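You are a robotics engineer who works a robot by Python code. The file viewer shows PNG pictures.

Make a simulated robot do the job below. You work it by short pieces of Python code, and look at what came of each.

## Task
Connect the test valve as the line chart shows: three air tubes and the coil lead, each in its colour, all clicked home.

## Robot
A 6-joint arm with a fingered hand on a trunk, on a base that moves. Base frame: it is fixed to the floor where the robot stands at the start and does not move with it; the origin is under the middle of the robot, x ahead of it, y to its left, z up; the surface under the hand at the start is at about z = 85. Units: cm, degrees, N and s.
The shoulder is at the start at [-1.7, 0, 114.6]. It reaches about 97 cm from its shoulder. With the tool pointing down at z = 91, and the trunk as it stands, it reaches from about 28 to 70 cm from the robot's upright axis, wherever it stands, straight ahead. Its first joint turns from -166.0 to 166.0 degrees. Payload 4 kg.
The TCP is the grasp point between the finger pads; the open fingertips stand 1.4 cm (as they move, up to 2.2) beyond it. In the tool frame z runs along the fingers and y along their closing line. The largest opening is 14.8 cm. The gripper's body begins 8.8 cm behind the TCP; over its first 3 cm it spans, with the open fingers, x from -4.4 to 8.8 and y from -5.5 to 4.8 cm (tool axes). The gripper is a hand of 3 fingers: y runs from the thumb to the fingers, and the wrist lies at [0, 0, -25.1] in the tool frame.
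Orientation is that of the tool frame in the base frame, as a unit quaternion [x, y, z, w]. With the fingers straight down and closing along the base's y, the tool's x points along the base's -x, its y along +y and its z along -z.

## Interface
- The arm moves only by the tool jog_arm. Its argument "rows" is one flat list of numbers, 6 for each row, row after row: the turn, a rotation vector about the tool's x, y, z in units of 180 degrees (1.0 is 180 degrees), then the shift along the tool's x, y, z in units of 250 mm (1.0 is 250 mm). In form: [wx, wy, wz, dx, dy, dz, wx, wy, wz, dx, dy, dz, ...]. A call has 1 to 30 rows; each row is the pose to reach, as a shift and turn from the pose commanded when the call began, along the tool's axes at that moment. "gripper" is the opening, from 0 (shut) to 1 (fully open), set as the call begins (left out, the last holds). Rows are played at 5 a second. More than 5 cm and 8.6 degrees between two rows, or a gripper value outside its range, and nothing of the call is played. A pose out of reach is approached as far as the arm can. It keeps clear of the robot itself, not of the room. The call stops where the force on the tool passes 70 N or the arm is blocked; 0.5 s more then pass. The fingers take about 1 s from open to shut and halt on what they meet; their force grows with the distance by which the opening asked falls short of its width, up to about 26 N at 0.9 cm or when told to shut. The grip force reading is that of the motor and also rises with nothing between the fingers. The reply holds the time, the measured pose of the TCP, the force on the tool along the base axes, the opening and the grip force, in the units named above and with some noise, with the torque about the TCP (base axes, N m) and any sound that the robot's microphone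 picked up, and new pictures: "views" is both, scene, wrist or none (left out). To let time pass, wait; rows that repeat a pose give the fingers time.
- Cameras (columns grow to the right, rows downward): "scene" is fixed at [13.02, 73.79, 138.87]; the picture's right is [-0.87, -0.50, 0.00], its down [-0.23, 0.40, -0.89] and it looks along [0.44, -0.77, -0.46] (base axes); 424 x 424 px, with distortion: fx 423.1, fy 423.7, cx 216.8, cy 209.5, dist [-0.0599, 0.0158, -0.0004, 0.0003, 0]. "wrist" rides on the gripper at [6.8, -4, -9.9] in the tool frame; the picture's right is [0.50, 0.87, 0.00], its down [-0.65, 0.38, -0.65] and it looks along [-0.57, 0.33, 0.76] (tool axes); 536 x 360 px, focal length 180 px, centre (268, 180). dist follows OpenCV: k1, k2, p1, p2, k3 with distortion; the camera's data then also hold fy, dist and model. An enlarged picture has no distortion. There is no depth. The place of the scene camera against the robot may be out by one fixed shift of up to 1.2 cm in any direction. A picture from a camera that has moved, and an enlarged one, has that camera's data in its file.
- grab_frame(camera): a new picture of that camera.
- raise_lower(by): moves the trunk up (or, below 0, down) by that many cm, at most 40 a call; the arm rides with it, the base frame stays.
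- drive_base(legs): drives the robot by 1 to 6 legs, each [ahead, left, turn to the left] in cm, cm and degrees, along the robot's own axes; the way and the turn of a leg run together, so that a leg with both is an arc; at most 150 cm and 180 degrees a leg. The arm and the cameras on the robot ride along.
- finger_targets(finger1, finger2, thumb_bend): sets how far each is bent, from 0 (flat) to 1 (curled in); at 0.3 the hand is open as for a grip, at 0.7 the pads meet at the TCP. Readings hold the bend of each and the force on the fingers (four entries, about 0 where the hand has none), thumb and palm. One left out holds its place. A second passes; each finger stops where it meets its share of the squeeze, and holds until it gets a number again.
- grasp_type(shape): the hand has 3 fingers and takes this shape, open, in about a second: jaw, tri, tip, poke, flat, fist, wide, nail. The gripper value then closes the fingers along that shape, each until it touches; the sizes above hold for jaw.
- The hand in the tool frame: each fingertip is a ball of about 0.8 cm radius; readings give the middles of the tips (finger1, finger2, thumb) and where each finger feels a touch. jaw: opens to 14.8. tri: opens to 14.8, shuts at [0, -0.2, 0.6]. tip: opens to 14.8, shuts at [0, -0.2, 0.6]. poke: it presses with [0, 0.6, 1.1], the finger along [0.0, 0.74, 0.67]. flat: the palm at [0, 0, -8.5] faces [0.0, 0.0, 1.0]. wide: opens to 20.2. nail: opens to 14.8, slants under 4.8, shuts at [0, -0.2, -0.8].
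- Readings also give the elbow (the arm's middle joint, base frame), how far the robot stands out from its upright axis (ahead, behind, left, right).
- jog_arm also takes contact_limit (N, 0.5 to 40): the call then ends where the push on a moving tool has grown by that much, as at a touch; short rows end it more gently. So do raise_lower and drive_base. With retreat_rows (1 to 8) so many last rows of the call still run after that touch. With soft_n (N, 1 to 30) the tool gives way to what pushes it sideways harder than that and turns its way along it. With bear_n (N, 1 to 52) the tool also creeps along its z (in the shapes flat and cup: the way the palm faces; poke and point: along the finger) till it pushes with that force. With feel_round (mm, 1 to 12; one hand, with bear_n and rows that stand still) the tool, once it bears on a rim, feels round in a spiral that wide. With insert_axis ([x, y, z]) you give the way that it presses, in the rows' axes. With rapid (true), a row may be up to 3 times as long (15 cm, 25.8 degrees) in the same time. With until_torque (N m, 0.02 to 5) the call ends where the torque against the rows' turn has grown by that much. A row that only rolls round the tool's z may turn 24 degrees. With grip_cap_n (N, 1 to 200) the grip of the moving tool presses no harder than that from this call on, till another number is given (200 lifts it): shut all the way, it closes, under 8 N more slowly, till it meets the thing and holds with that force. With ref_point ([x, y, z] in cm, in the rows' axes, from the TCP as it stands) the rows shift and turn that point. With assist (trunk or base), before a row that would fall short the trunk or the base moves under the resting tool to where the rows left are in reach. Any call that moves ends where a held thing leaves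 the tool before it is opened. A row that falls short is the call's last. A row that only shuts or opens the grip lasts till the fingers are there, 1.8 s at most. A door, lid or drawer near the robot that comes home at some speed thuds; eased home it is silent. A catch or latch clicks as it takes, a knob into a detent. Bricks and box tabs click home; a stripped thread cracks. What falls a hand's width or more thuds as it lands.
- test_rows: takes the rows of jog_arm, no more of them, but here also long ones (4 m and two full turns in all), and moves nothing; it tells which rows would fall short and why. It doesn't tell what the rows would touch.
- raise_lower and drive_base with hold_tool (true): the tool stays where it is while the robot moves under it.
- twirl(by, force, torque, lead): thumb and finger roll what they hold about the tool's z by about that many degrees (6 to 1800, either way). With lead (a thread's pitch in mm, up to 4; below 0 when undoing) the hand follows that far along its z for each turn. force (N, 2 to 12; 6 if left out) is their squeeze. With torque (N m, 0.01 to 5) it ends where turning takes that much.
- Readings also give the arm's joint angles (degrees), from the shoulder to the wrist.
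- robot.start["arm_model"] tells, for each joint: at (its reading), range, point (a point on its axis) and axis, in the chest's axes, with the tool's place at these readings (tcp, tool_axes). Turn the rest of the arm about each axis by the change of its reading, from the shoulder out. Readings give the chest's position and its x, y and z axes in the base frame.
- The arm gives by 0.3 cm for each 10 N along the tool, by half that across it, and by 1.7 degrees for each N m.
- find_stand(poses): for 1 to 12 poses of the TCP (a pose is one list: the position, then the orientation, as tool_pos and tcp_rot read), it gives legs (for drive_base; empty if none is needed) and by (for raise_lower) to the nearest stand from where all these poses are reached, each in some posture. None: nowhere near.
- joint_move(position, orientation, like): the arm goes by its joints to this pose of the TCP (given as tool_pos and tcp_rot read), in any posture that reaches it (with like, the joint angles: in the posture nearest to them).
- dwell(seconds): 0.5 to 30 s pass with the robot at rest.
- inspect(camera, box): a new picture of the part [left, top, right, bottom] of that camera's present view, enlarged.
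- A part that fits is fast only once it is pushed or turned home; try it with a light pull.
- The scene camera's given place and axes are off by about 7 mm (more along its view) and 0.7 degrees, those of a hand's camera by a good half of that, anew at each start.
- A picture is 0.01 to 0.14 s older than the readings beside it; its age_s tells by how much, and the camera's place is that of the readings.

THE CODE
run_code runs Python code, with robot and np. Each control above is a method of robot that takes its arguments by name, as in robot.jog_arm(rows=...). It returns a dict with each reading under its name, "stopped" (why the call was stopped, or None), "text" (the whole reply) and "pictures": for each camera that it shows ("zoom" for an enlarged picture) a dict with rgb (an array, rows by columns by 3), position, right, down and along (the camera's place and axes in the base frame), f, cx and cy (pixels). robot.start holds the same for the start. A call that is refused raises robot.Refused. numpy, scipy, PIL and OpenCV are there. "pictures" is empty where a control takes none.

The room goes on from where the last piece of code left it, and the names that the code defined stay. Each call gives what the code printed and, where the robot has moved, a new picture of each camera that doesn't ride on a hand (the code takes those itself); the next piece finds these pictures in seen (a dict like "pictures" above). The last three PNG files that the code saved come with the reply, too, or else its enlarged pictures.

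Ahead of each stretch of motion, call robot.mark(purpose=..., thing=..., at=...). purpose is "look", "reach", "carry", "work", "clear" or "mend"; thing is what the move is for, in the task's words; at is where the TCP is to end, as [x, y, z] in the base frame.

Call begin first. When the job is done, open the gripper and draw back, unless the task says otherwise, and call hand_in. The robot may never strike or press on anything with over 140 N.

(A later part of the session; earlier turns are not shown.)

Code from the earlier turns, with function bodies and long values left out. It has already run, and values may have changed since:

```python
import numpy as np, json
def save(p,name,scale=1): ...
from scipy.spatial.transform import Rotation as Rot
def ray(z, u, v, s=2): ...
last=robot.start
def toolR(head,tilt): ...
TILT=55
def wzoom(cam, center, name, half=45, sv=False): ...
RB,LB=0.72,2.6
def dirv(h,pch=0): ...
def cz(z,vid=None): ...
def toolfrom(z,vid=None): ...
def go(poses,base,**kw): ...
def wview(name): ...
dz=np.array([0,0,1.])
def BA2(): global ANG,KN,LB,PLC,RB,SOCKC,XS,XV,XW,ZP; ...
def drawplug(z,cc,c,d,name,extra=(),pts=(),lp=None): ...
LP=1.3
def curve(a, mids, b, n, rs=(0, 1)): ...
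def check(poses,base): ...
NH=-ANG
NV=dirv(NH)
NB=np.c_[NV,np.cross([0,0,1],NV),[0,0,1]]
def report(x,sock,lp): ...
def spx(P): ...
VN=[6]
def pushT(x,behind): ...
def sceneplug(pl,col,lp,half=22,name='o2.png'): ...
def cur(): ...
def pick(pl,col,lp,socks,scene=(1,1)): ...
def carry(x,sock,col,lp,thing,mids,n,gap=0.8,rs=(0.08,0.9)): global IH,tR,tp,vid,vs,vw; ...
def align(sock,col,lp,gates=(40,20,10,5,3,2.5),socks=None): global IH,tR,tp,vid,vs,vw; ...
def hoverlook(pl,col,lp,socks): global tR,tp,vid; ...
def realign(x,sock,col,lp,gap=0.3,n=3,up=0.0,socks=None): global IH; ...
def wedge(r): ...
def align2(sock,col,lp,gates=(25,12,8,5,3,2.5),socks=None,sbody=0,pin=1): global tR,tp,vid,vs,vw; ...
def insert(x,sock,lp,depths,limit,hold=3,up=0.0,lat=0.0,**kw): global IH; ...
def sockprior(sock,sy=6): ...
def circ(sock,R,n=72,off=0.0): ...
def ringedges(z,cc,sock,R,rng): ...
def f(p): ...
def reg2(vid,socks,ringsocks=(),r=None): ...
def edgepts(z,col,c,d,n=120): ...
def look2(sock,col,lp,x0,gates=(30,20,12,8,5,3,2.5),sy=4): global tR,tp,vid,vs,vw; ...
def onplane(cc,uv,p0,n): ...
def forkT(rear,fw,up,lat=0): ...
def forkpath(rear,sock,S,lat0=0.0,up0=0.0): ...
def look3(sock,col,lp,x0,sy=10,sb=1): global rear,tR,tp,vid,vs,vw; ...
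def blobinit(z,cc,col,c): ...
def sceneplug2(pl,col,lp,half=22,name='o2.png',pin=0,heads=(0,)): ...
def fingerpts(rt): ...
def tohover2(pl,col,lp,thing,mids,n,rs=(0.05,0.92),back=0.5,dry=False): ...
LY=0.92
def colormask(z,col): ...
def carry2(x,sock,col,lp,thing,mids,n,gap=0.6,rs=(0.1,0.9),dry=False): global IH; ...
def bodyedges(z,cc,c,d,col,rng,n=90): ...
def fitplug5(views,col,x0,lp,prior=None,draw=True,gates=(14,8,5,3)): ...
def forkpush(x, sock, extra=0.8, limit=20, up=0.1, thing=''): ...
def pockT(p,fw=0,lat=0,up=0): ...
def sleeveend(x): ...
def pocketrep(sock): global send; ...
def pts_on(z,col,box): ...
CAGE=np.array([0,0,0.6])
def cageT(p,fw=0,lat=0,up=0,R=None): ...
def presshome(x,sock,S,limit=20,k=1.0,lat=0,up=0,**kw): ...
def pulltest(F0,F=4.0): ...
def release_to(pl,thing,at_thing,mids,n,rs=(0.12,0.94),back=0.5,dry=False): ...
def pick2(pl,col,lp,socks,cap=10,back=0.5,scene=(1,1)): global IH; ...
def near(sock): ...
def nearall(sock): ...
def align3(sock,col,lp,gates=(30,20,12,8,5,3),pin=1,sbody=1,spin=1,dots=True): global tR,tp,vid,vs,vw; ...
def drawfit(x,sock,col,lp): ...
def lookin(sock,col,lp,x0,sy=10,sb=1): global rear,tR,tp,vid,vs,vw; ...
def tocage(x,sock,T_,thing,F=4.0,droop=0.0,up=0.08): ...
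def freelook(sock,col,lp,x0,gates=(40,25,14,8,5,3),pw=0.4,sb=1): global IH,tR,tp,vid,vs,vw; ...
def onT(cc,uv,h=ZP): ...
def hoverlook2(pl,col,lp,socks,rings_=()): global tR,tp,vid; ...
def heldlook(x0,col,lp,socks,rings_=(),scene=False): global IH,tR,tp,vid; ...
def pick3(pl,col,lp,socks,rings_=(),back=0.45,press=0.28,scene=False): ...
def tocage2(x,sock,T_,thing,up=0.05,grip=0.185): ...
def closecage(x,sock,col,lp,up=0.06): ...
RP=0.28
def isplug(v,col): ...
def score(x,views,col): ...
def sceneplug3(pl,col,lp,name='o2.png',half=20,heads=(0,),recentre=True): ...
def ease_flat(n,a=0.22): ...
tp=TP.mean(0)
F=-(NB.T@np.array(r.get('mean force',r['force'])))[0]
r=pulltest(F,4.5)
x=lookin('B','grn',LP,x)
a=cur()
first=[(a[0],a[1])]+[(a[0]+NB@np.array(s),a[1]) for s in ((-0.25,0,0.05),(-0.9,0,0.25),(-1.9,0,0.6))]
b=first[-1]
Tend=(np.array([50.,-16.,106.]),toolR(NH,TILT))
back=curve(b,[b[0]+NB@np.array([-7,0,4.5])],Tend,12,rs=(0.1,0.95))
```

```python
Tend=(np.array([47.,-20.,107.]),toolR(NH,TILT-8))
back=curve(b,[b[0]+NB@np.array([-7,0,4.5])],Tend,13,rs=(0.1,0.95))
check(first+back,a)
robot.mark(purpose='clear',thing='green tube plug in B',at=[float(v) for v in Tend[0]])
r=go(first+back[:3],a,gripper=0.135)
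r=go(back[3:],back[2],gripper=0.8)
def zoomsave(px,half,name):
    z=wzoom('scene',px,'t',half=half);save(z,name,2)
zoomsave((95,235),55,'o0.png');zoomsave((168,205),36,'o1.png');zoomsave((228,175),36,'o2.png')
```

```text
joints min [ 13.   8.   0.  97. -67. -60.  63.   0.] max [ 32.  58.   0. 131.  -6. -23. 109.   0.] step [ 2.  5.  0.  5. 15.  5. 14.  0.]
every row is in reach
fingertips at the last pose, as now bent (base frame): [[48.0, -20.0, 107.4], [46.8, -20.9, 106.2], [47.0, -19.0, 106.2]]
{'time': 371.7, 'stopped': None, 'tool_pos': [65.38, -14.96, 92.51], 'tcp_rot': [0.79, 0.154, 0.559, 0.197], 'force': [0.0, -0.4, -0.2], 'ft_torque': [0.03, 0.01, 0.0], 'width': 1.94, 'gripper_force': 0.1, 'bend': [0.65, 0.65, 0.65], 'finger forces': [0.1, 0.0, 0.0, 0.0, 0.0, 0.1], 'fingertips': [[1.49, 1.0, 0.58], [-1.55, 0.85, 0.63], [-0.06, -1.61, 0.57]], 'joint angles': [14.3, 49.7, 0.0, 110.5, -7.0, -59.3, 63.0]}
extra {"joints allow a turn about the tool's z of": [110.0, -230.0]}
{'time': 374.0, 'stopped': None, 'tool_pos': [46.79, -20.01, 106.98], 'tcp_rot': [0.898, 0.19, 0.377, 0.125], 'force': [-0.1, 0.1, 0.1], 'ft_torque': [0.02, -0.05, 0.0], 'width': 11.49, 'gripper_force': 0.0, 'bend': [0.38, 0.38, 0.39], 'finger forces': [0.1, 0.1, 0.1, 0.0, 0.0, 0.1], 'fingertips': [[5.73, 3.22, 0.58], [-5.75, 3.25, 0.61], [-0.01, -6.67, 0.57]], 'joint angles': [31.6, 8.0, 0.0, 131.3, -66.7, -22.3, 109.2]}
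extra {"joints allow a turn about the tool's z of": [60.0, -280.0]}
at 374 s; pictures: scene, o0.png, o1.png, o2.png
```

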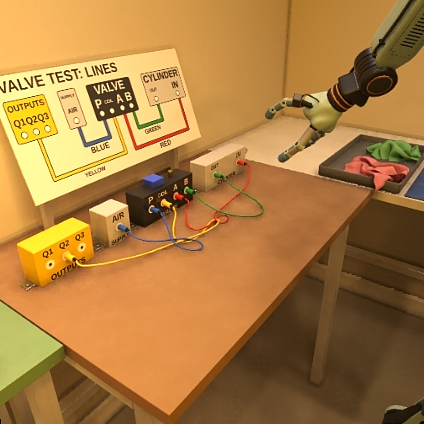

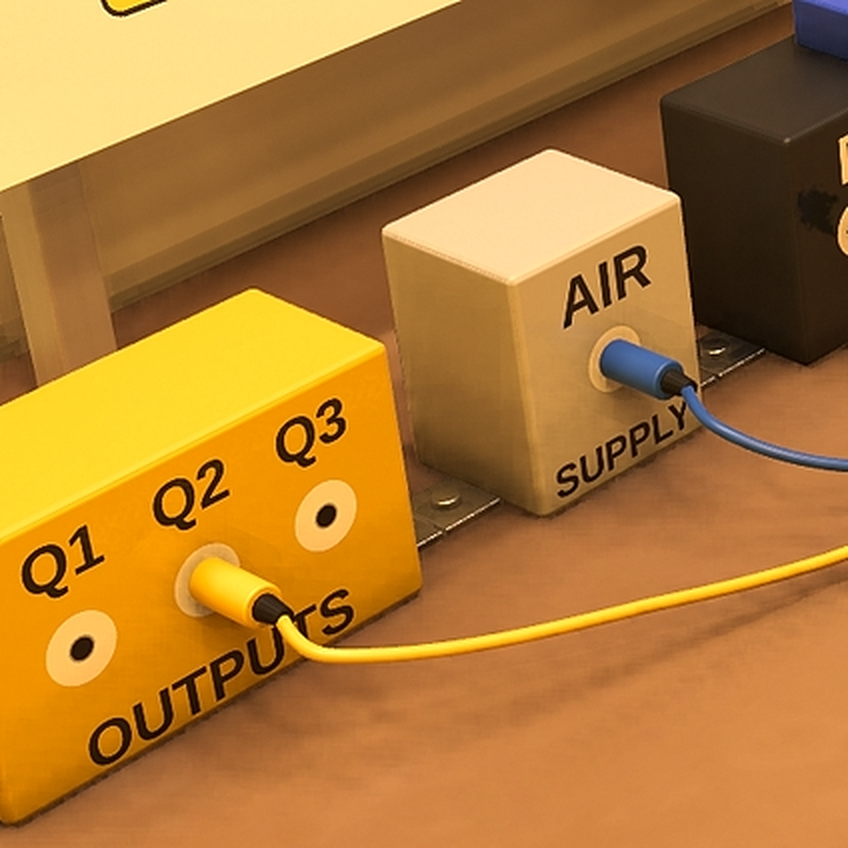

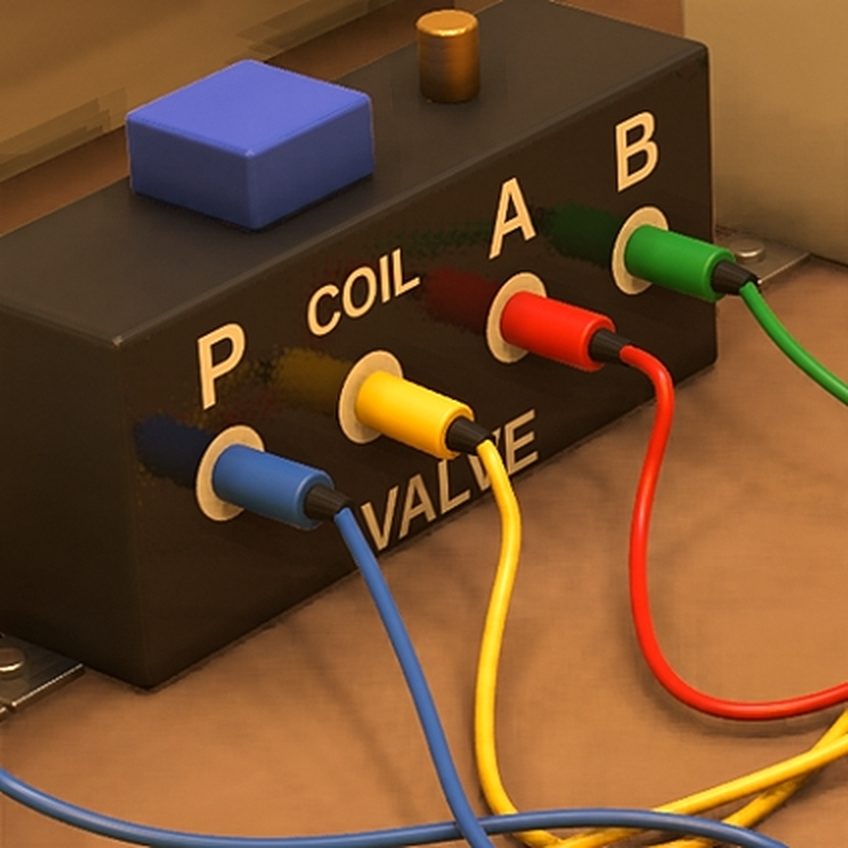

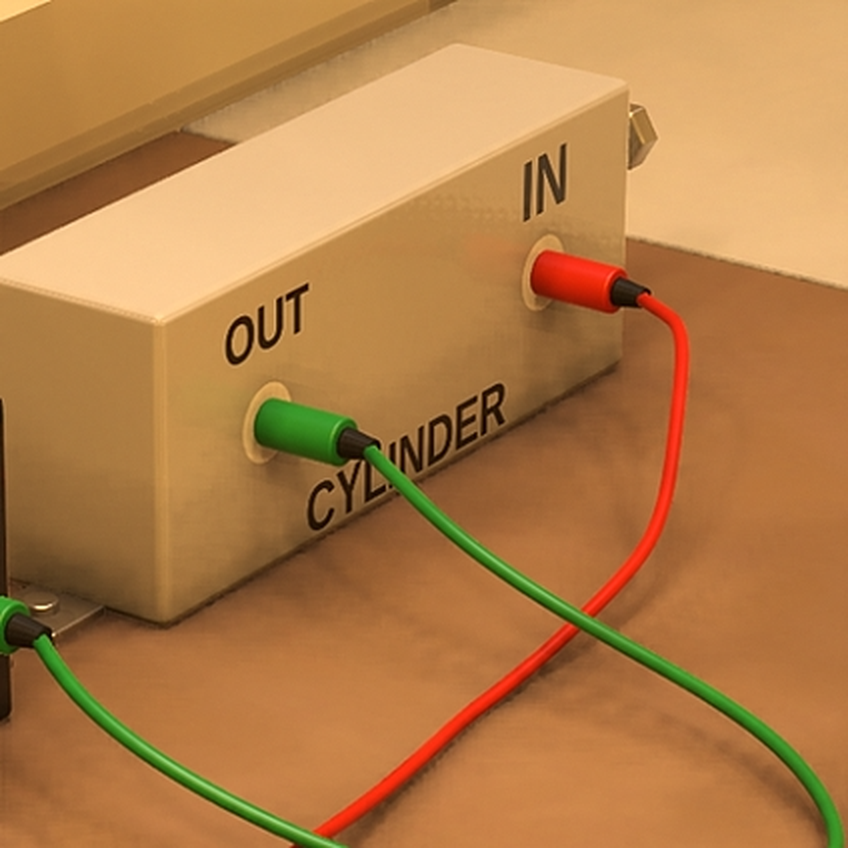

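```python
for s,col,lp in (('Q2','yel',LY),('AIR','blu',LP),('P','blu',LP),('COIL','yel',LY),('A','red',LP),('B','grn',LP),('OUT','grn',LP),('IN','red',LP)):
    zs=wzoom('scene',spx(SOCKC[s]-NV*1.2),'t',half=18);cc=cz(zs);res=[]
    for df in (0,-0.3):
        x0=np.r_[SOCKC[s]-NV*(LB/2-df),NH,0]
        def pr(x,s=s):
            e=NB.T@(x[:3]+dirv(x[3],x[4])*LB/2-SOCKC[s]);return np.r_[e[1]/0.005,e[2]/0.03,(x[3]-NH)/1,x[4]/1]
        xx,sd=fitplug5([(zs,cc,1,0)],col,x0,lp,prior=pr,gates=(20,12,8,5,3),draw=False)
        res.append((score(xx,[(zs,cc,1,0)],col),xx))
    n,xx=max(res,key=lambda t:t[0]);print(s,col,'edges',n,'front rel',(NB.T@(xx[:3]+dirv(xx[3],xx[4])*LB/2-SOCKC[s])).round(2))
zoomsave((102,125),102,'o0.png')
w=robot.grab_frame(camera='wrist')['pictures']['wrist'];save(w,'o1.png',2)
```

```text
Q2 yel edges 35 front rel [ 0.02 -0.    0.03]
AIR blu edges 30 front rel [ 0.03 -0.    0.01]
P blu edges 32 front rel [ 0.02 -0.    0.01]
COIL yel edges 30 front rel [-0.06  0.   -0.03]
A red edges 43 front rel [ 0.02  0.   -0.01]
B grn edges 42 front rel [ 0.04  0.   -0.02]
OUT grn edges 54 front rel [ 0.03 -0.    0.  ]
IN red edges 68 front rel [ 0.03  0.   -0.01]
at 374 s; pictures: o0.png, o1.png
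```

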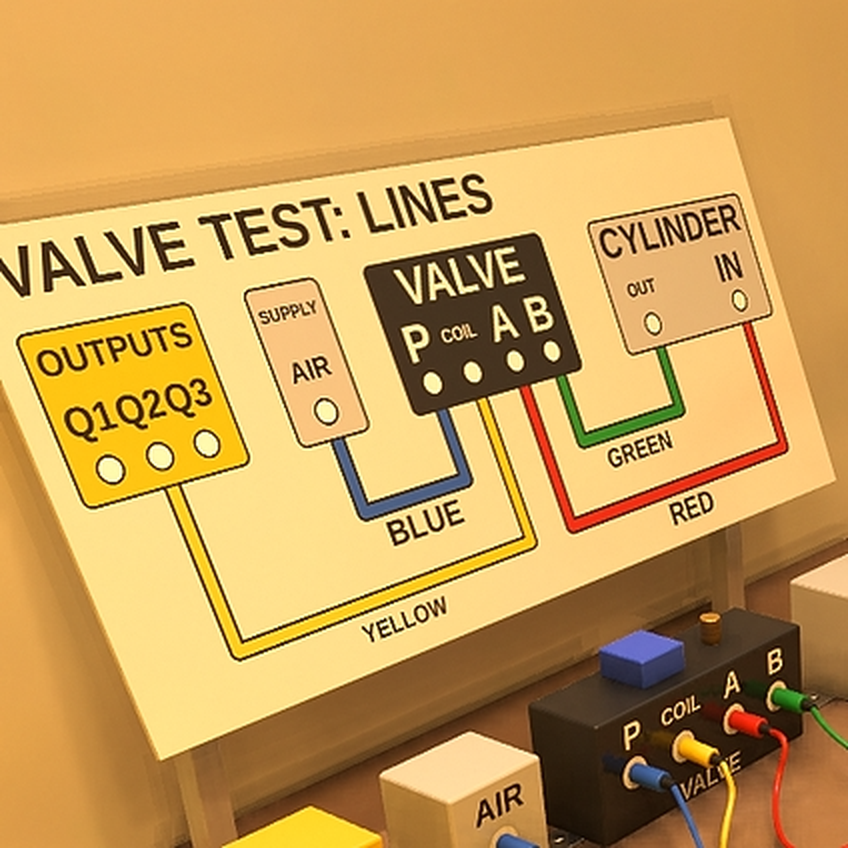

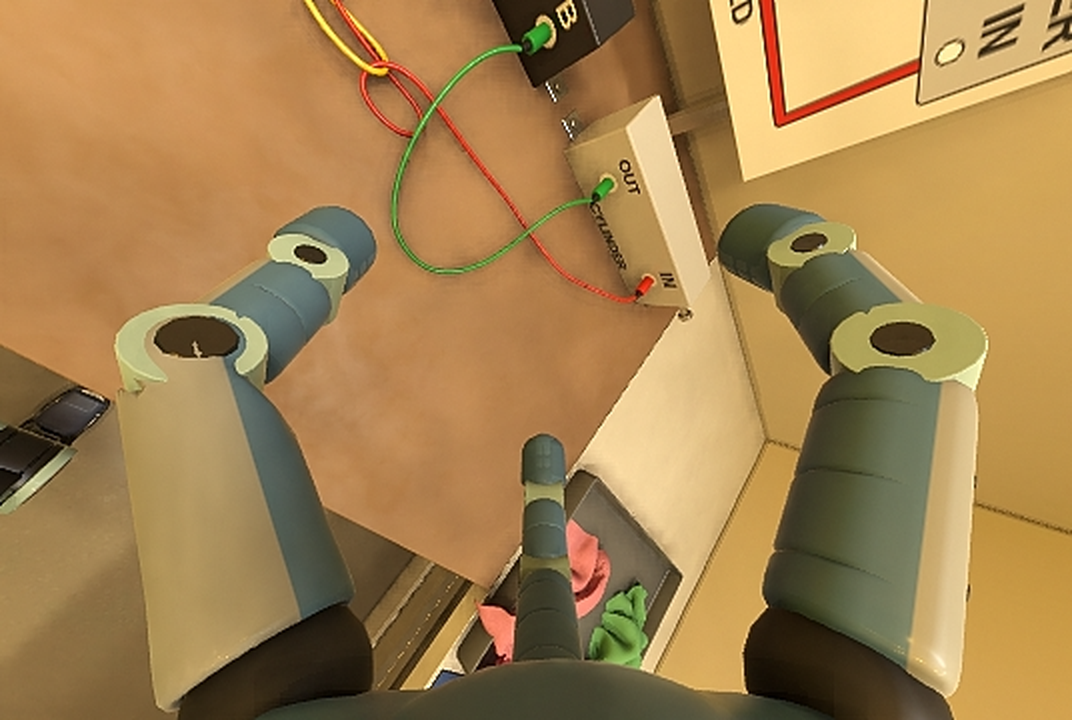

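```python
for s,name in (('COIL','o0.png'),('Q2','o1.png'),('A','o2.png')):
    zs=wzoom('scene',spx(SOCKC[s]-NV*1.2),'t',half=14);cc=cz(zs)
    drawplug(zs,cc,SOCKC[s]-NV*(LB/2-0.03),NV,name,lp=0.01)
```

```text
at 374 s; pictures: o0.png, o1.png, o2.png
```

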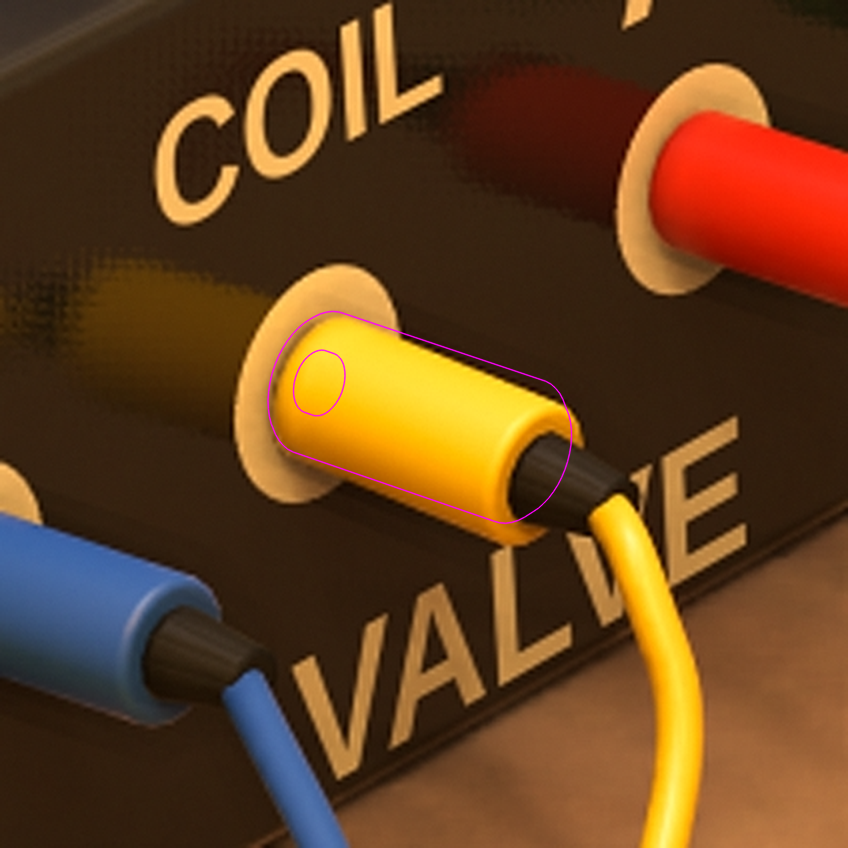

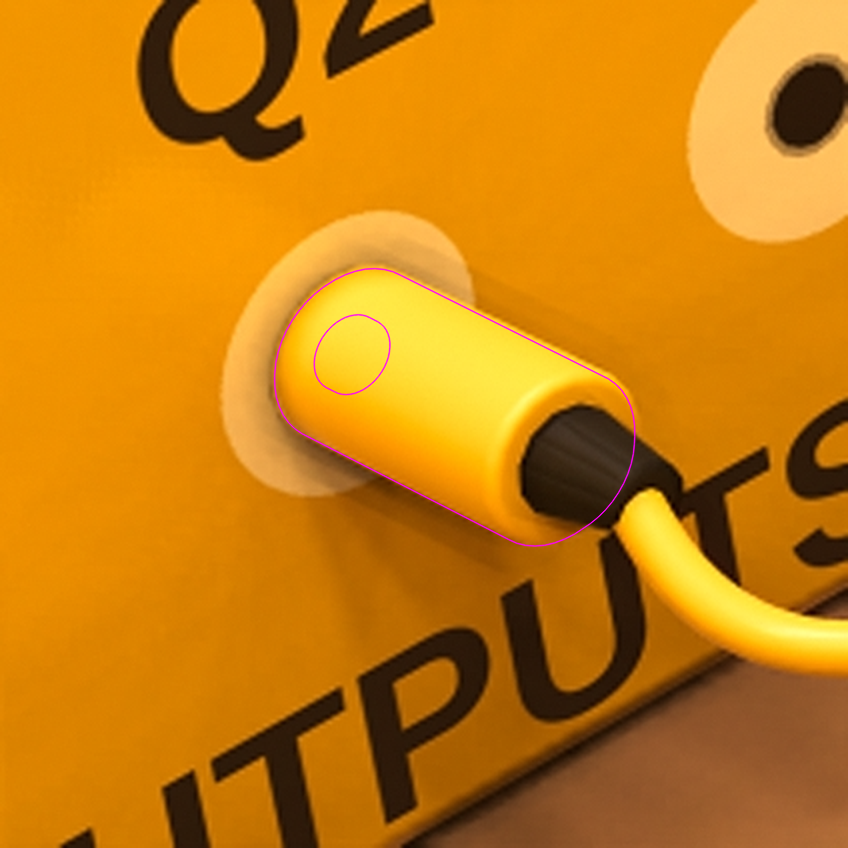

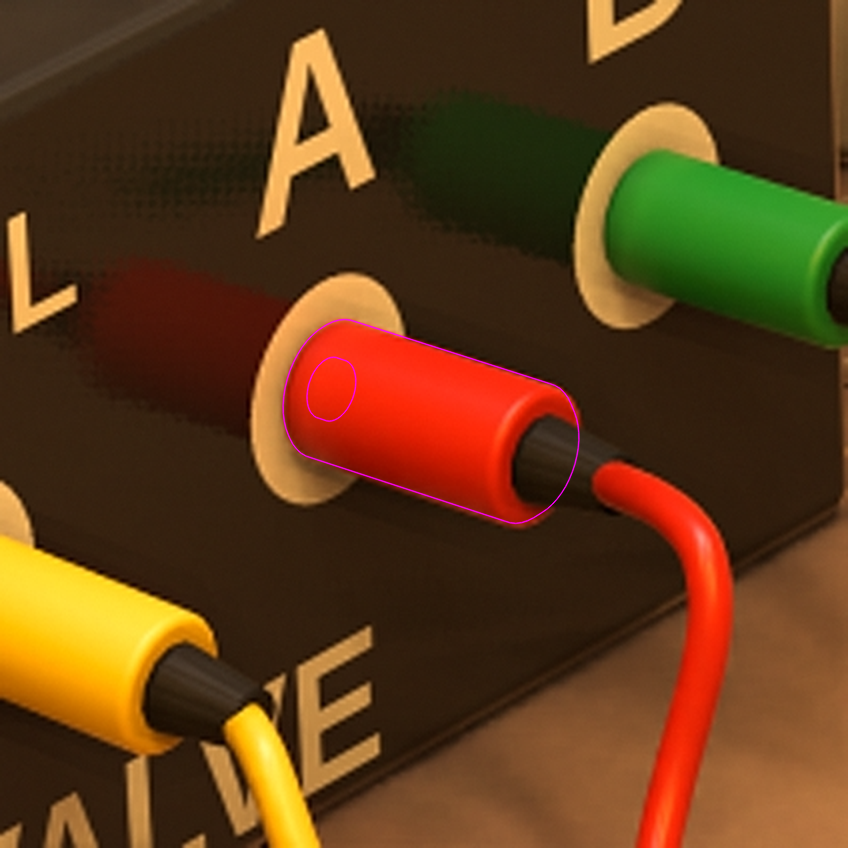

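```python
print(CAGE,LB,LY,RP)
s='COIL';zs=wzoom('scene',spx(SOCKC[s]-NV*1.2),'t',half=18);cc=cz(zs)
x0=np.r_[SOCKC[s]-NV*(LB/2+0.05)-dz*0.1,NH,4]
def pr(x):
    e=NB.T@(x[:3]+dirv(x[3],x[4])*LB/2-SOCKC[s]);return np.r_[e[1]/0.01,e[2]/0.03,(x[3]-NH)/2,x[4]/8]
xc,sd=fitplug5([(zs,cc,1,0)],'yel',x0,LY,prior=pr,gates=(20,12,8,5,3),draw=False);report(xc,s,LY)
drawplug(zs,cc,xc[:3],dirv(xc[3],xc[4]),'o0.png',lp=LY)
zoomsave((178,222),42,'o1.png')
g=xc[:3]-dirv(xc[3],xc[4])*0.55
R1=toolR(NH,77);Th=cageT(g,-2.4,0,0.2,R=R1);a=cur()
app=curve(a,[a[0]+np.array([5,8,-4.]),Th[0]+NB@np.array([-7,0,2.5])],Th,18,rs=(0.05,0.8))
check(app,a);print(np.array([NB.T@(p[0]-Th[0]) for p in app]).round(1).tolist())
```

```text
[0.  0.  0.6] 2.410979592123867 0.92 0.28
tip rel [0.88 0.01 0.07] front rel [-0.03  0.   -0.01] yaw 0.7 pitch 4.9
joints min [  4.  56.   0.  95.  -6. -66.  60.   0.] max [ 13.  60.   0. 107.   2. -56.  63.   0.] step [1. 1. 0. 2. 1. 1. 0. 0.]
every row is in reach
fingertips at the last pose, as now bent (base frame): [[50.1, -10.9, 113.0], [43.1, -16.1, 105.3], [43.9, -4.5, 105.5]]
[[2.6, -9.3, 0.0], [2.8, -9.0, -0.1], [3.0, -8.4, -0.3], [3.3, -7.5, -0.7], [3.4, -6.5, -1.0], [3.3, -5.5, -1.2], [3.1, -4.5, -1.3], [2.6, -3.6, -1.2], [1.9, -2.8, -1.1], [1.2, -2.2, -0.9], [0.4, -1.6, -0.6], [-0.5, -1.1, -0.2], [-1.3, -0.6, 0.1], [-2.0, -0.1, 0.6], [-1.0, -0.0, 0.4], [-0.4, -0.0, 0.1], [-0.1, -0.0, 0.0], [0.0, 0.0, 0.0]]
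at 374 s; pictures: scene, o0.png, o1.png
```

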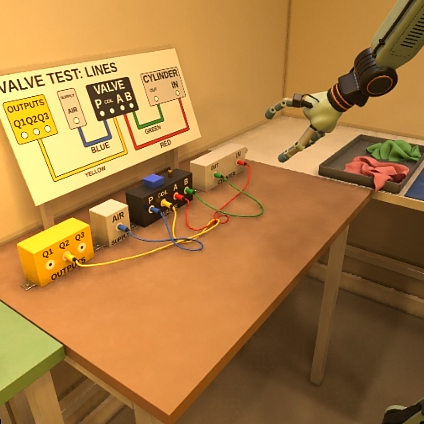

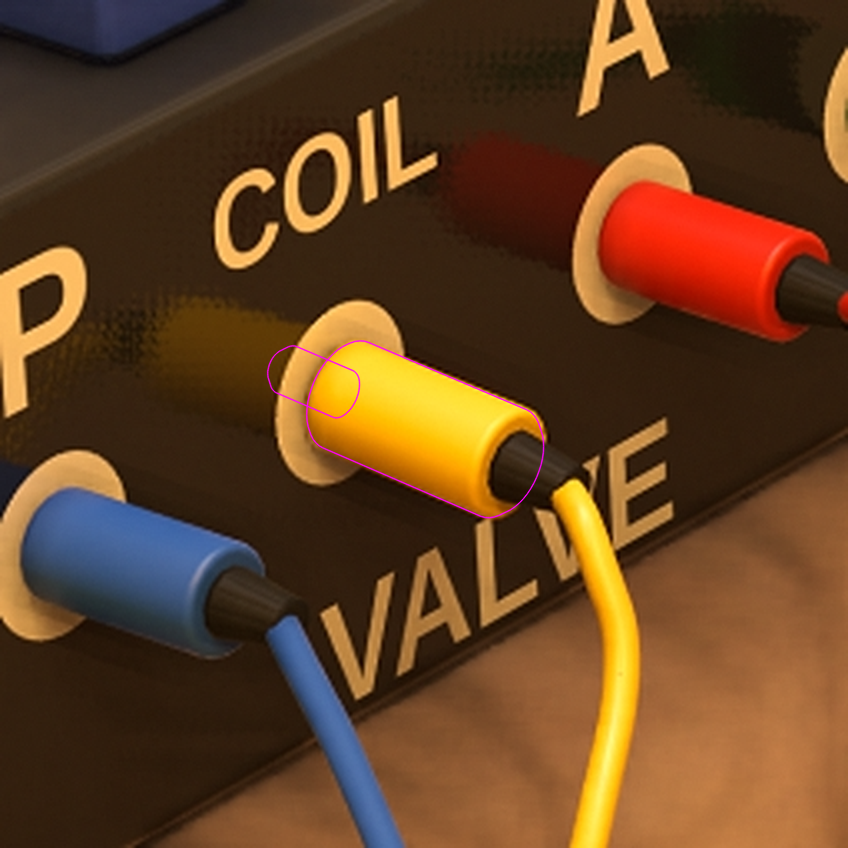

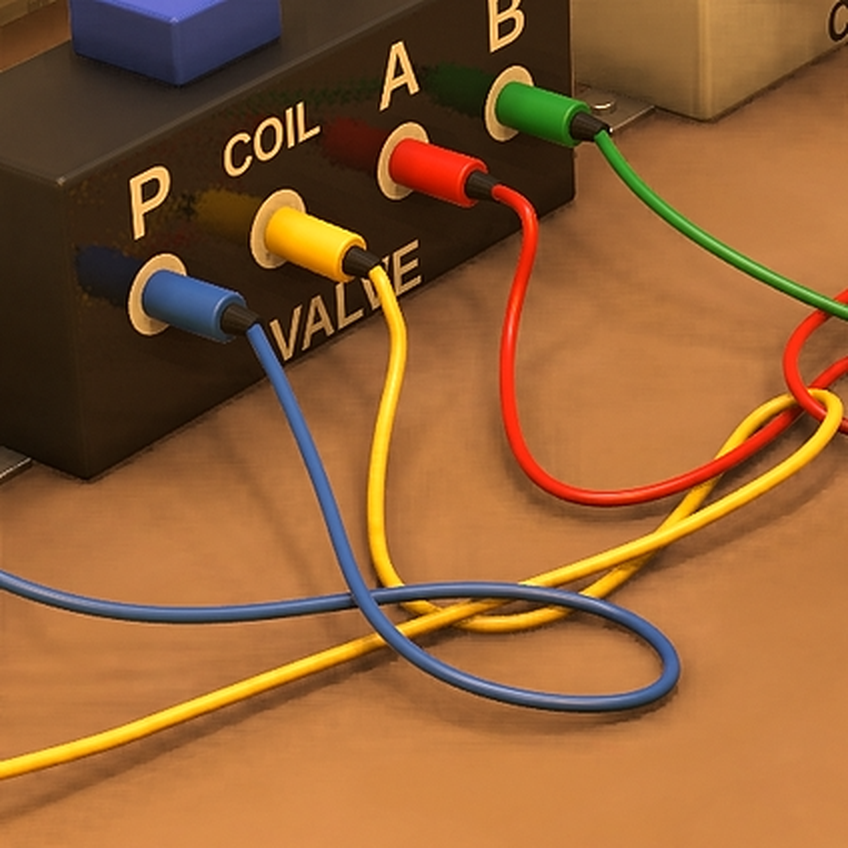

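```python
VN[0]+=1;vid='w%d'%VN[0];w=wview(vid);reg2(vid,[],[]);tp,tR=toolfrom(w,vid)
print(tp,last['tool_pos'],np.degrees((Rot.from_matrix(tR).inv()*Rot.from_quat(last['tcp_rot'])).magnitude()))
a=(tp,tR);Th=cageT(g,-2.6,0,0.25,R=R1)
app=curve(a,[a[0]+np.array([5,8,-5.]),Th[0]+NB@np.array([-7,0,3.0])],Th,18,rs=(0.05,0.85))
check(app,a);print(np.array([NB.T@(p[0]-Th[0]) for p in app]).round(1).tolist())
```

```text
view w148 [] [-0.07 -0.   -0.22  0.03  0.03 -0.08] prior [-0.11 -0.01 -0.35  0.08  0.07 -0.21] cost 3.7
[ 46.82 -20.01 107.11] [46.79, -20.01, 106.98] 0.13821827241593768
joints min [  4.   8.   0. 103. -67. -68.  60.   0.] max [ 32.  57.   0. 134.   2. -22. 109.   0.] step [ 3.  4.  0.  5. 14.  5. 12.  0.]
every row is in reach
fingertips at the last pose, as now bent (base frame): [[71.5, -5.6, 95.8], [68.7, -11.1, 86.0], [69.8, 0.4, 86.0]]
[[-20.9, -16.6, 17.6], [-20.5, -16.0, 17.2], [-19.9, -14.8, 16.4], [-18.8, -13.1, 15.3], [-17.7, -11.5, 14.0], [-16.4, -10.0, 12.7], [-15.1, -8.5, 11.4], [-13.8, -7.2, 10.1], [-12.3, -5.9, 8.8], [-10.8, -4.6, 7.5], [-9.3, -3.5, 6.1], [-7.6, -2.5, 4.8], [-5.9, -1.5, 3.5], [-4.1, -0.8, 2.2], [-2.2, -0.2, 1.1], [-0.8, -0.0, 0.4], [-0.1, -0.0, 0.1], [0.0, 0.0, 0.0]]
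at 374 s; pictures: scene
```

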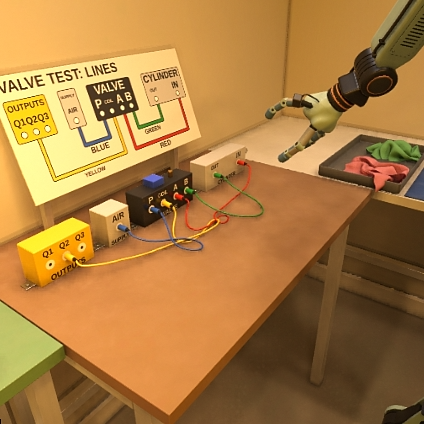

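```python
zs=wzoom('scene',(178,222),'t',half=42);cc=cz(zs)
for nm,uv in (('blue',(420,660)),('yellow',(380,560)),('red',(520,450))):
    o,d=ray(cc,*uv);print(nm,NB.T@(o+d*(85.4-o[2])/d[2]-SOCKC['COIL']))
robot.mark(purpose='mend',thing='yellow coil lead plug in COIL, reach to press it home again',at=[float(v) for v in Th[0]])
r=go(app,a,gripper=0.165)
x=lookin('COIL','yel',LY,xc)
```

```text
blue [-12.32   9.32  -3.86]
yellow [-8.62  6.4  -3.86]
red [-7.99  0.22 -3.86]
{'time': 378.0, 'stopped': None, 'tool_pos': [69.41, -5.28, 89.38], 'tcp_rot': [0.765, 0.163, 0.592, 0.192], 'force': [0.6, 0.1, -0.2], 'ft_torque': [-0.01, -0.01, 0.03], 'width': 2.51, 'gripper_force': 0.1, 'bend': [0.64, 0.64, 0.63], 'finger forces': [0.1, 0.1, 0.0, 0.0, 0.1, 0.1], 'fingertips': [[1.68, 0.98, 0.61], [-1.65, 0.95, 0.63], [0.03, -2.01, 0.58]], 'joint angles': [3.3, 57.6, 0.0, 102.9, 2.7, -63.6, 59.8]}
extra {"joints allow a turn about the tool's z of": [110.0, -230.0]}
view w149 [] [ 0.07  0.05 -0.15 -0.04  0.01 -0.02] prior [ 0.12  0.07 -0.24 -0.09  0.04 -0.05] cost 1.7
with rings [('P', 54), ('COIL', 54)] [ 0.14  0.02 -0.13  0.06  0.01 -0.  ] cost 10.2
tip rel [0.85 0.1  0.12] front rel [-0.07  0.06  0.03] yaw 2.6 pitch 5.7
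edges 83 sd [0.01 0.01 0.01 0.33 0.28] cage rel [-2.47  0.21  0.23] tips rel centre [array([-2.57,  0.17,  2.07]), array([-3.2 , -1.46, -0.77]), array([-3.25,  1.94, -0.77])]
at 378 s; pictures: scene, o0.png, o1.png
```

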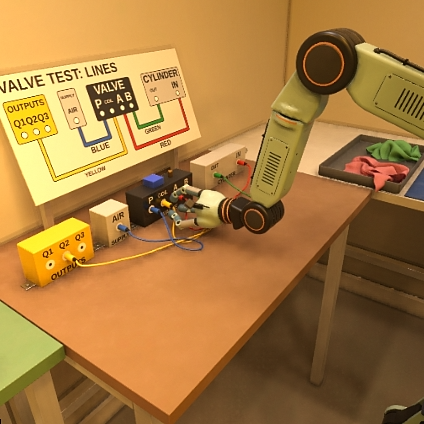

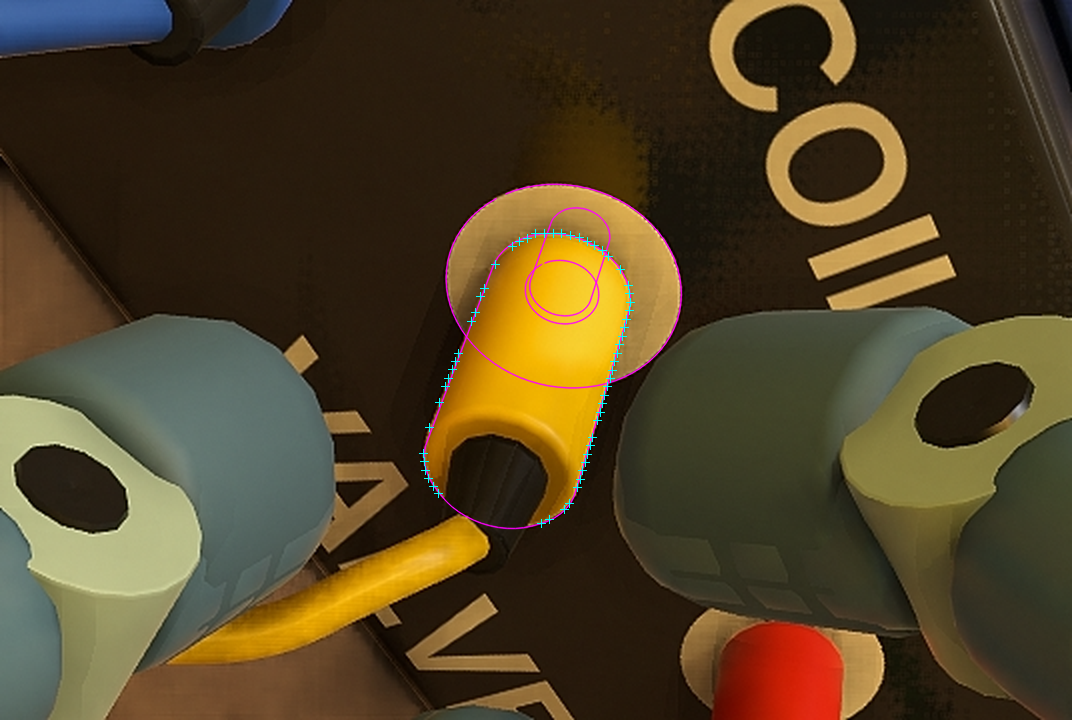

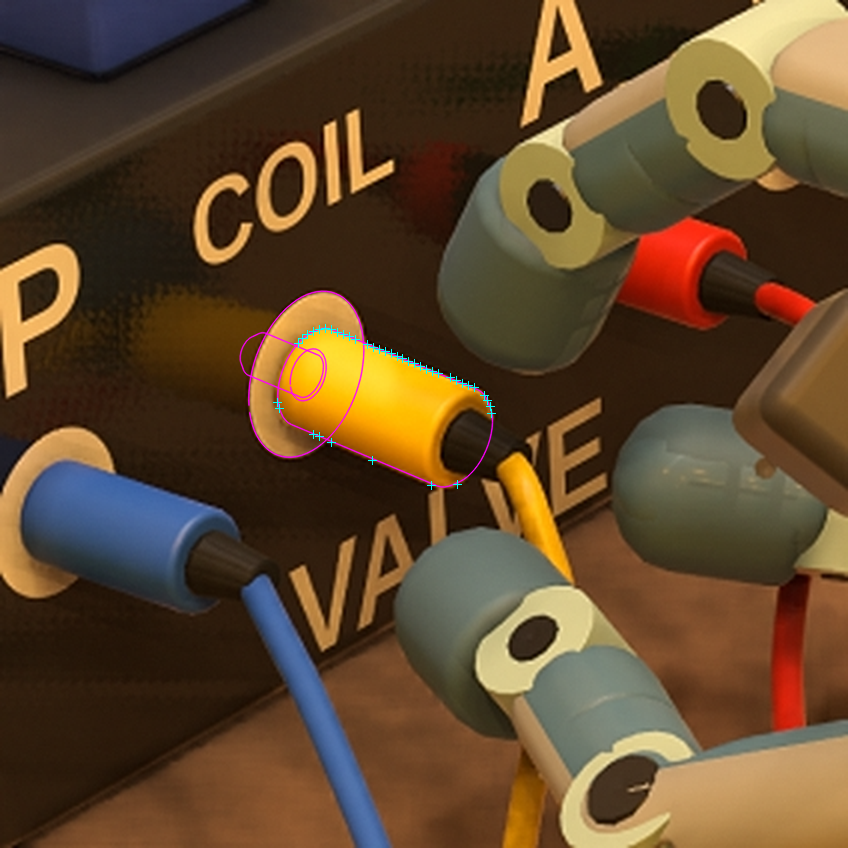

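```python
g=x[:3]-dirv(x[3],x[4])*0.55;c0=NB.T@(tp+tR@CAGE-g);c1=np.array([-0.05,0,0.05])
P=[(tp+NB@((c1-c0)*np.array([f1,f2,f2])),tR) for f1,f2 in ((0.1,0.5),(0.28,0.9),(0.48,1),(0.68,1),(0.86,1),(0.96,1),(1,1))]
robot.mark(purpose='mend',thing='yellow coil lead plug in COIL, grip to press it home again',at=[float(v) for v in P[-1][0]])
r=go(P,(tp,tR),contact_limit=3)
x=lookin('COIL','yel',LY,x)
```

```text
{'time': 379.8, 'stopped': None, 'tool_pos': [71.73, -5.86, 89.12], 'tcp_rot': [0.765, 0.162, 0.593, 0.191], 'force': [-0.6, 0.2, -0.2], 'ft_torque': [0.01, 0.01, -0.06], 'width': 2.51, 'gripper_force': 0.1, 'bend': [0.64, 0.63, 0.63], 'finger forces': [0.0, 0.0, 0.0, 0.1, 0.0, 0.0], 'fingertips': [[1.68, 0.98, 0.61], [-1.8, 1.01, 0.56], [0.03, -2.01, 0.58]], 'joint angles': [3.7, 59.2, 0.0, 97.6, 2.4, -60.0, 59.8]}
extra {"joints allow a turn about the tool's z of": [110.0, -230.0]}
view w150 [] [-0.03 -0.   -0.09  0.05 -0.05  0.01] prior [-0.05 -0.   -0.14  0.12 -0.12  0.03] cost 1.0
with rings [('P', 54), ('COIL', 36)] [-0.02 -0.01 -0.    0.14 -0.04  0.03] cost 11.3
tip rel [0.79 0.13 0.14] front rel [-0.12  0.1   0.06] yaw 1.8 pitch 4.9
edges 96 sd [0.02 0.01 0.01 0.35 0.3 ] cage rel [-0.04 -0.14 -0.06] tips rel centre [array([-0.14, -0.17,  1.79]), array([-0.86, -1.93, -1.13]), array([-0.82,  1.6 , -1.05])]
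at 380 s; pictures: scene, o0.png, o1.png
```

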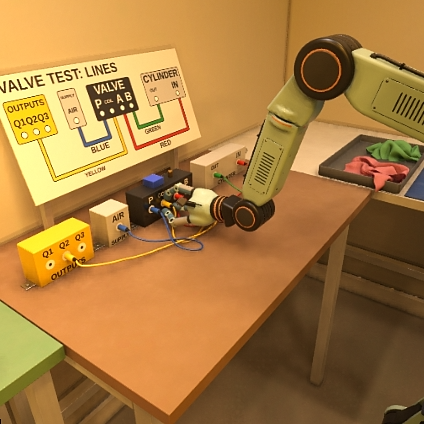

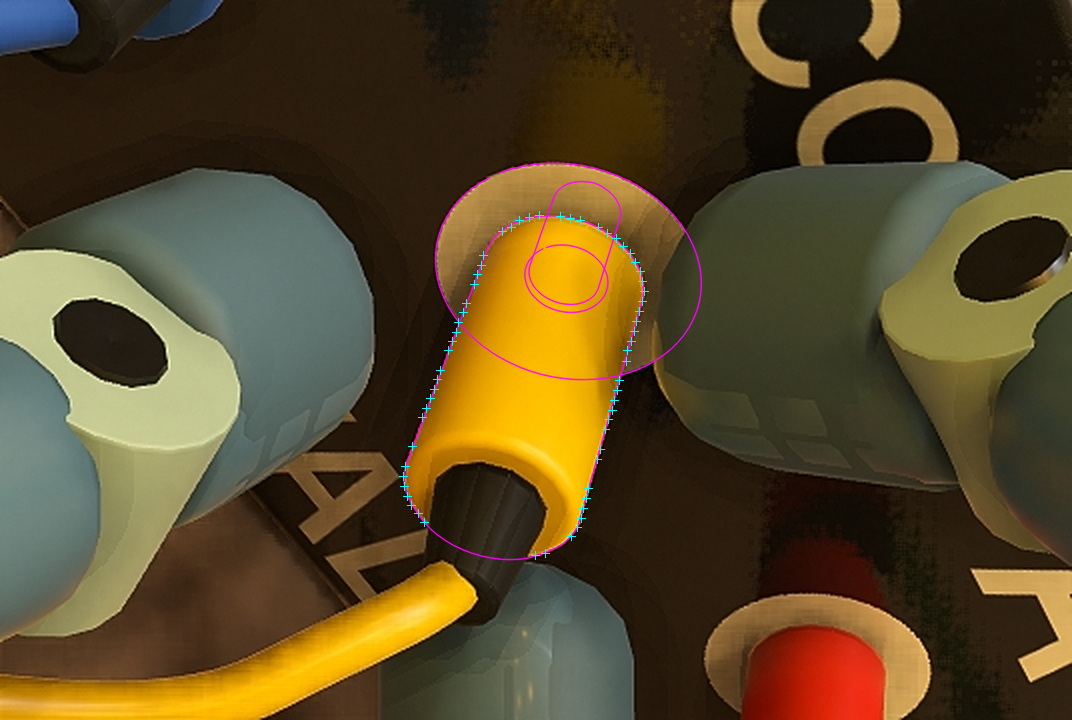

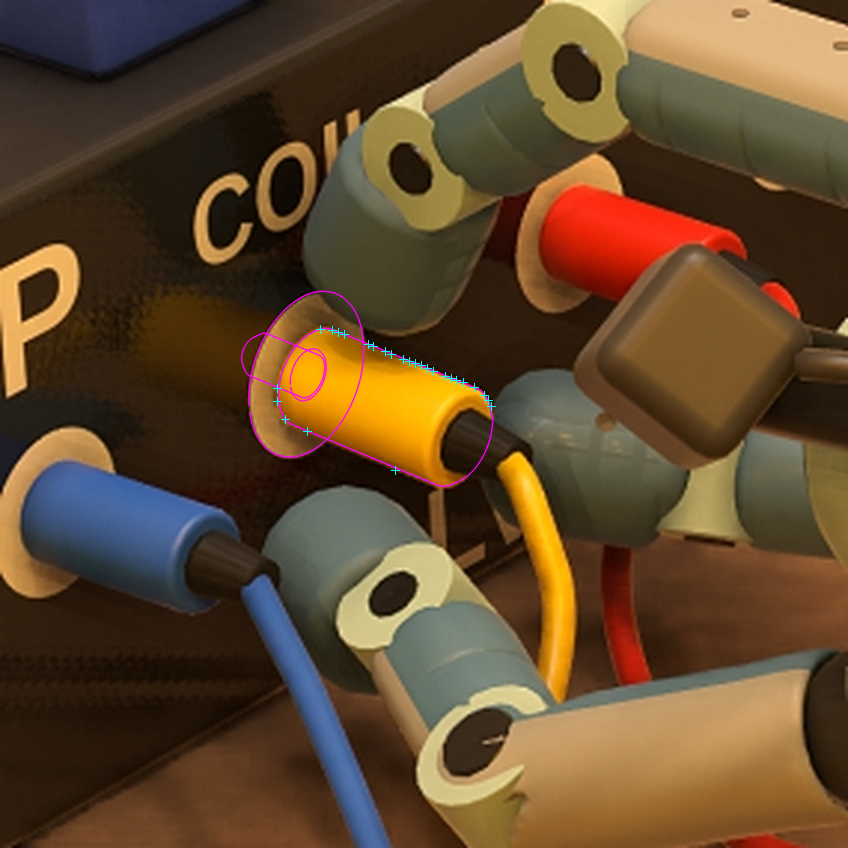

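```python
x=closecage(x,'COIL','yel',LY,up=0.07)
```

```text
{'time': 380.7, 'stopped': None, 'tool_pos': [71.95, -5.63, 89.26], 'tcp_rot': [0.765, 0.162, 0.593, 0.191], 'force': [-1.3, 1.3, -0.5], 'ft_torque': [0.04, 0.0, -0.05], 'width': 2.5, 'gripper_force': 0.1, 'bend': [0.64, 0.64, 0.63], 'finger forces': [0.1, 0.1, 0.1, 0.0, 0.0, 0.0], 'fingertips': [[1.68, 0.98, 0.61], [-1.73, 1.01, 0.61], [0.03, -2.01, 0.58]], 'joint angles': [3.6, 59.1, 0.0, 97.5, 2.6, -59.8, 59.8]}
extra {"joints allow a turn about the tool's z of": [110.0, -230.0]}
{'time': 382.0, 'stopped': None, 'tool_pos': [71.95, -5.63, 89.3], 'tcp_rot': [0.765, 0.164, 0.592, 0.191], 'force': [0.0, -0.2, -0.5], 'ft_torque': [0.02, 0.01, 0.02], 'width': 0.82, 'gripper_force': 5.2, 'bend': [0.68, 0.67, 0.68], 'finger forces': [4.7, 5.9, 0.1, 0.0, 6.0, 0.1], 'fingertips': [[1.04, 0.66, 0.57], [-1.14, 0.69, 0.57], [0.0, -1.2, 0.58]], 'joint angles': [3.6, 59.1, 0.0, 97.6, 2.4, -59.8, 59.8]}
extra {'mean force': [-0.5, 0.29, -0.27], 'touch': [[0.48, 0.33, 0.69], [-0.64, 0.27, 0.51], [-0.08, -0.63, 0.6]], "joints allow a turn about the tool's z of": [110.0, -230.0]}
force [-0.53  0.24 -0.27]
view w151 [] [ 0.08  0.09 -0.15 -0.04 -0.01  0.01] prior [ 0.12  0.14 -0.23 -0.1  -0.02  0.02] cost 1.9
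with rings [('P', 54), ('COIL', 22)] [ 0.05  0.05 -0.14  0.01 -0.    0.03] cost 10.0
tip rel [0.86 0.11 0.1 ] front rel [-0.05  0.06  0.04] yaw 3.1 pitch 3.8
edges 42 sd [0.02 0.02 0.02 0.57 0.46] cage rel [-0.    0.08  0.07] tips rel centre [array([-0.3 , -0.  ,  1.24]), array([-0.72, -1.12, -0.59]), array([-0.71,  1.09, -0.55])]
at 382 s; pictures: scene, o0.png, o1.png
```

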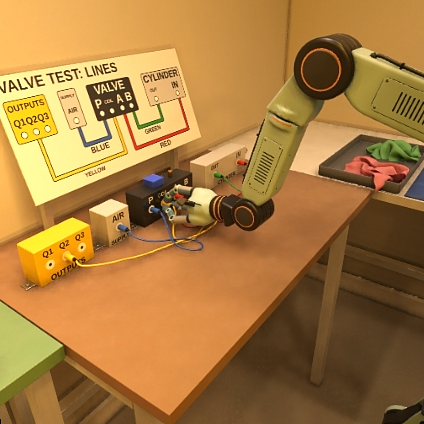

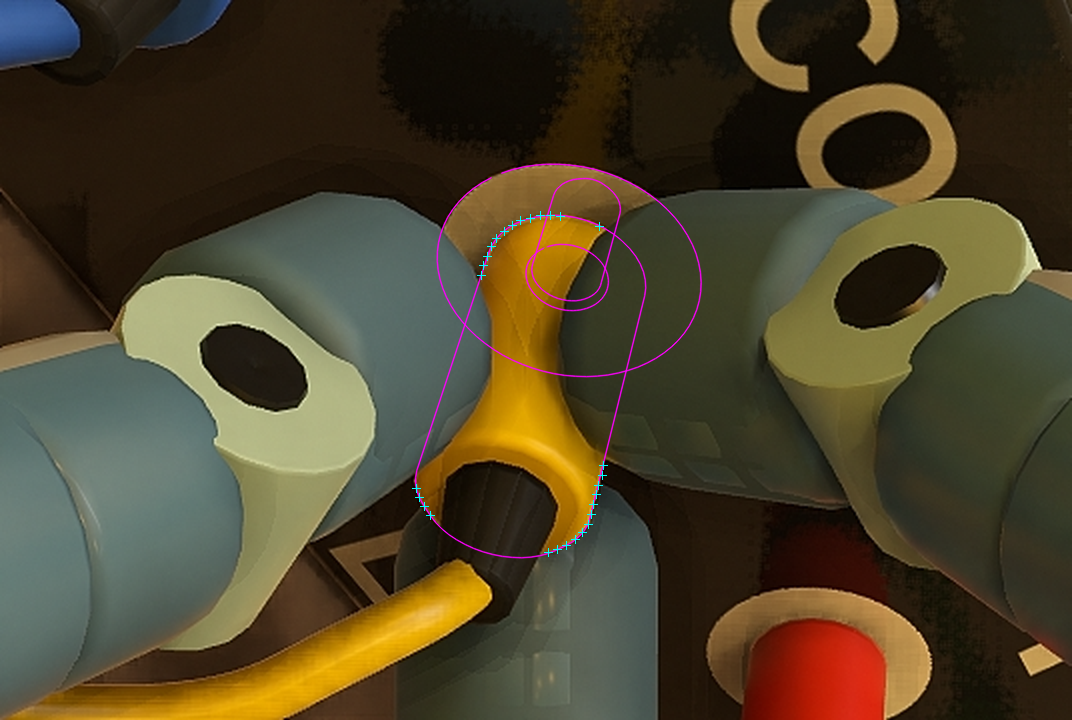

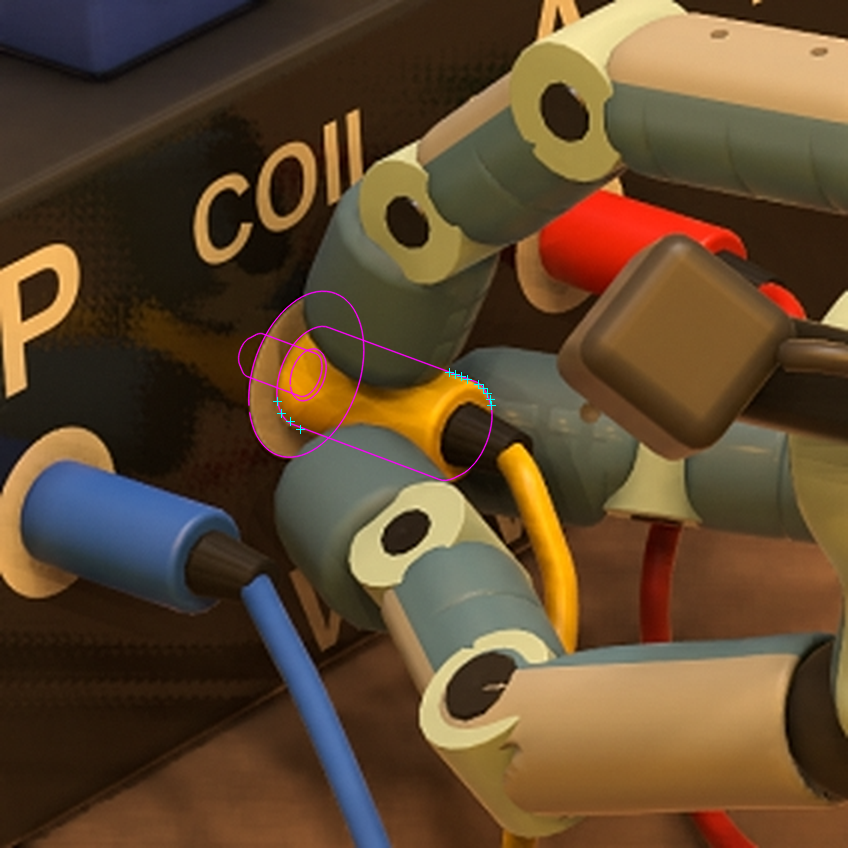

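```python
robot.mark(purpose='mend',thing='yellow coil lead plug in COIL, press home again',at=[float(v) for v in tp+NV*0.1])
r=presshome(x,'COIL',[0.03,0.1,0.22,0.38,0.54,0.68,0.78],limit=20,k=0.8,up=0.02,grip_cap_n=200)
F=-(NB.T@np.array(r.get('mean force',r['force'])))[0]
x=lookin('COIL','yel',LY,np.r_[SOCKC['COIL']-NV*(LB/2-0.03),NH,0])
```

```text
{'time': 383.9, 'stopped': None, 'tool_pos': [72.16, -5.59, 89.56], 'tcp_rot': [0.786, 0.15, 0.568, 0.195], 'force': [-10.7, 1.2, 0.0], 'ft_torque': [0.0, -0.03, 0.02], 'width': 0.89, 'gripper_force': 26.4, 'bend': [0.7, 0.68, 0.68], 'finger forces': [24.5, 25.2, 0.1, 0.1, 25.6, 0.0], 'fingertips': [[0.79, 0.57, 0.45], [-1.12, 0.66, 0.51], [0.02, -0.92, 0.52]], 'joint angles': [2.4, 57.5, 0.0, 97.1, 6.8, -54.6, 58.2]}
extra {'mean force': [-10.77, 1.33, 0.98], 'touch': [[0.4, 0.3, 0.56], [-0.74, 0.35, 0.49], [-0.05, -0.57, 0.49]], "joints allow a turn about the tool's z of": [110.0, -230.0]}
force [-10.85   0.23   0.98] heard None
view w152 [] [ 0.05  0.01 -0.03  0.02  0.03  0.02] prior [ 0.07  0.02 -0.05  0.04  0.07  0.04] cost 0.3
with rings [('P', 55), ('COIL', 17)] [ 0.03  0.   -0.03  0.02  0.04  0.06] cost 7.9
tip rel [0.97 0.08 0.06] front rel [0.05 0.05 0.04] yaw 2.2 pitch 0.8
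edges 36 sd [0.03 0.03 0.02 0.59 0.53] cage rel [0.11 0.19 0.13] tips rel centre [array([-0.31,  0.06,  1.09]), array([-0.75, -0.95, -0.47]), array([-0.6 ,  0.98, -0.28])]
at 384 s; pictures: scene, o0.png, o1.png
```

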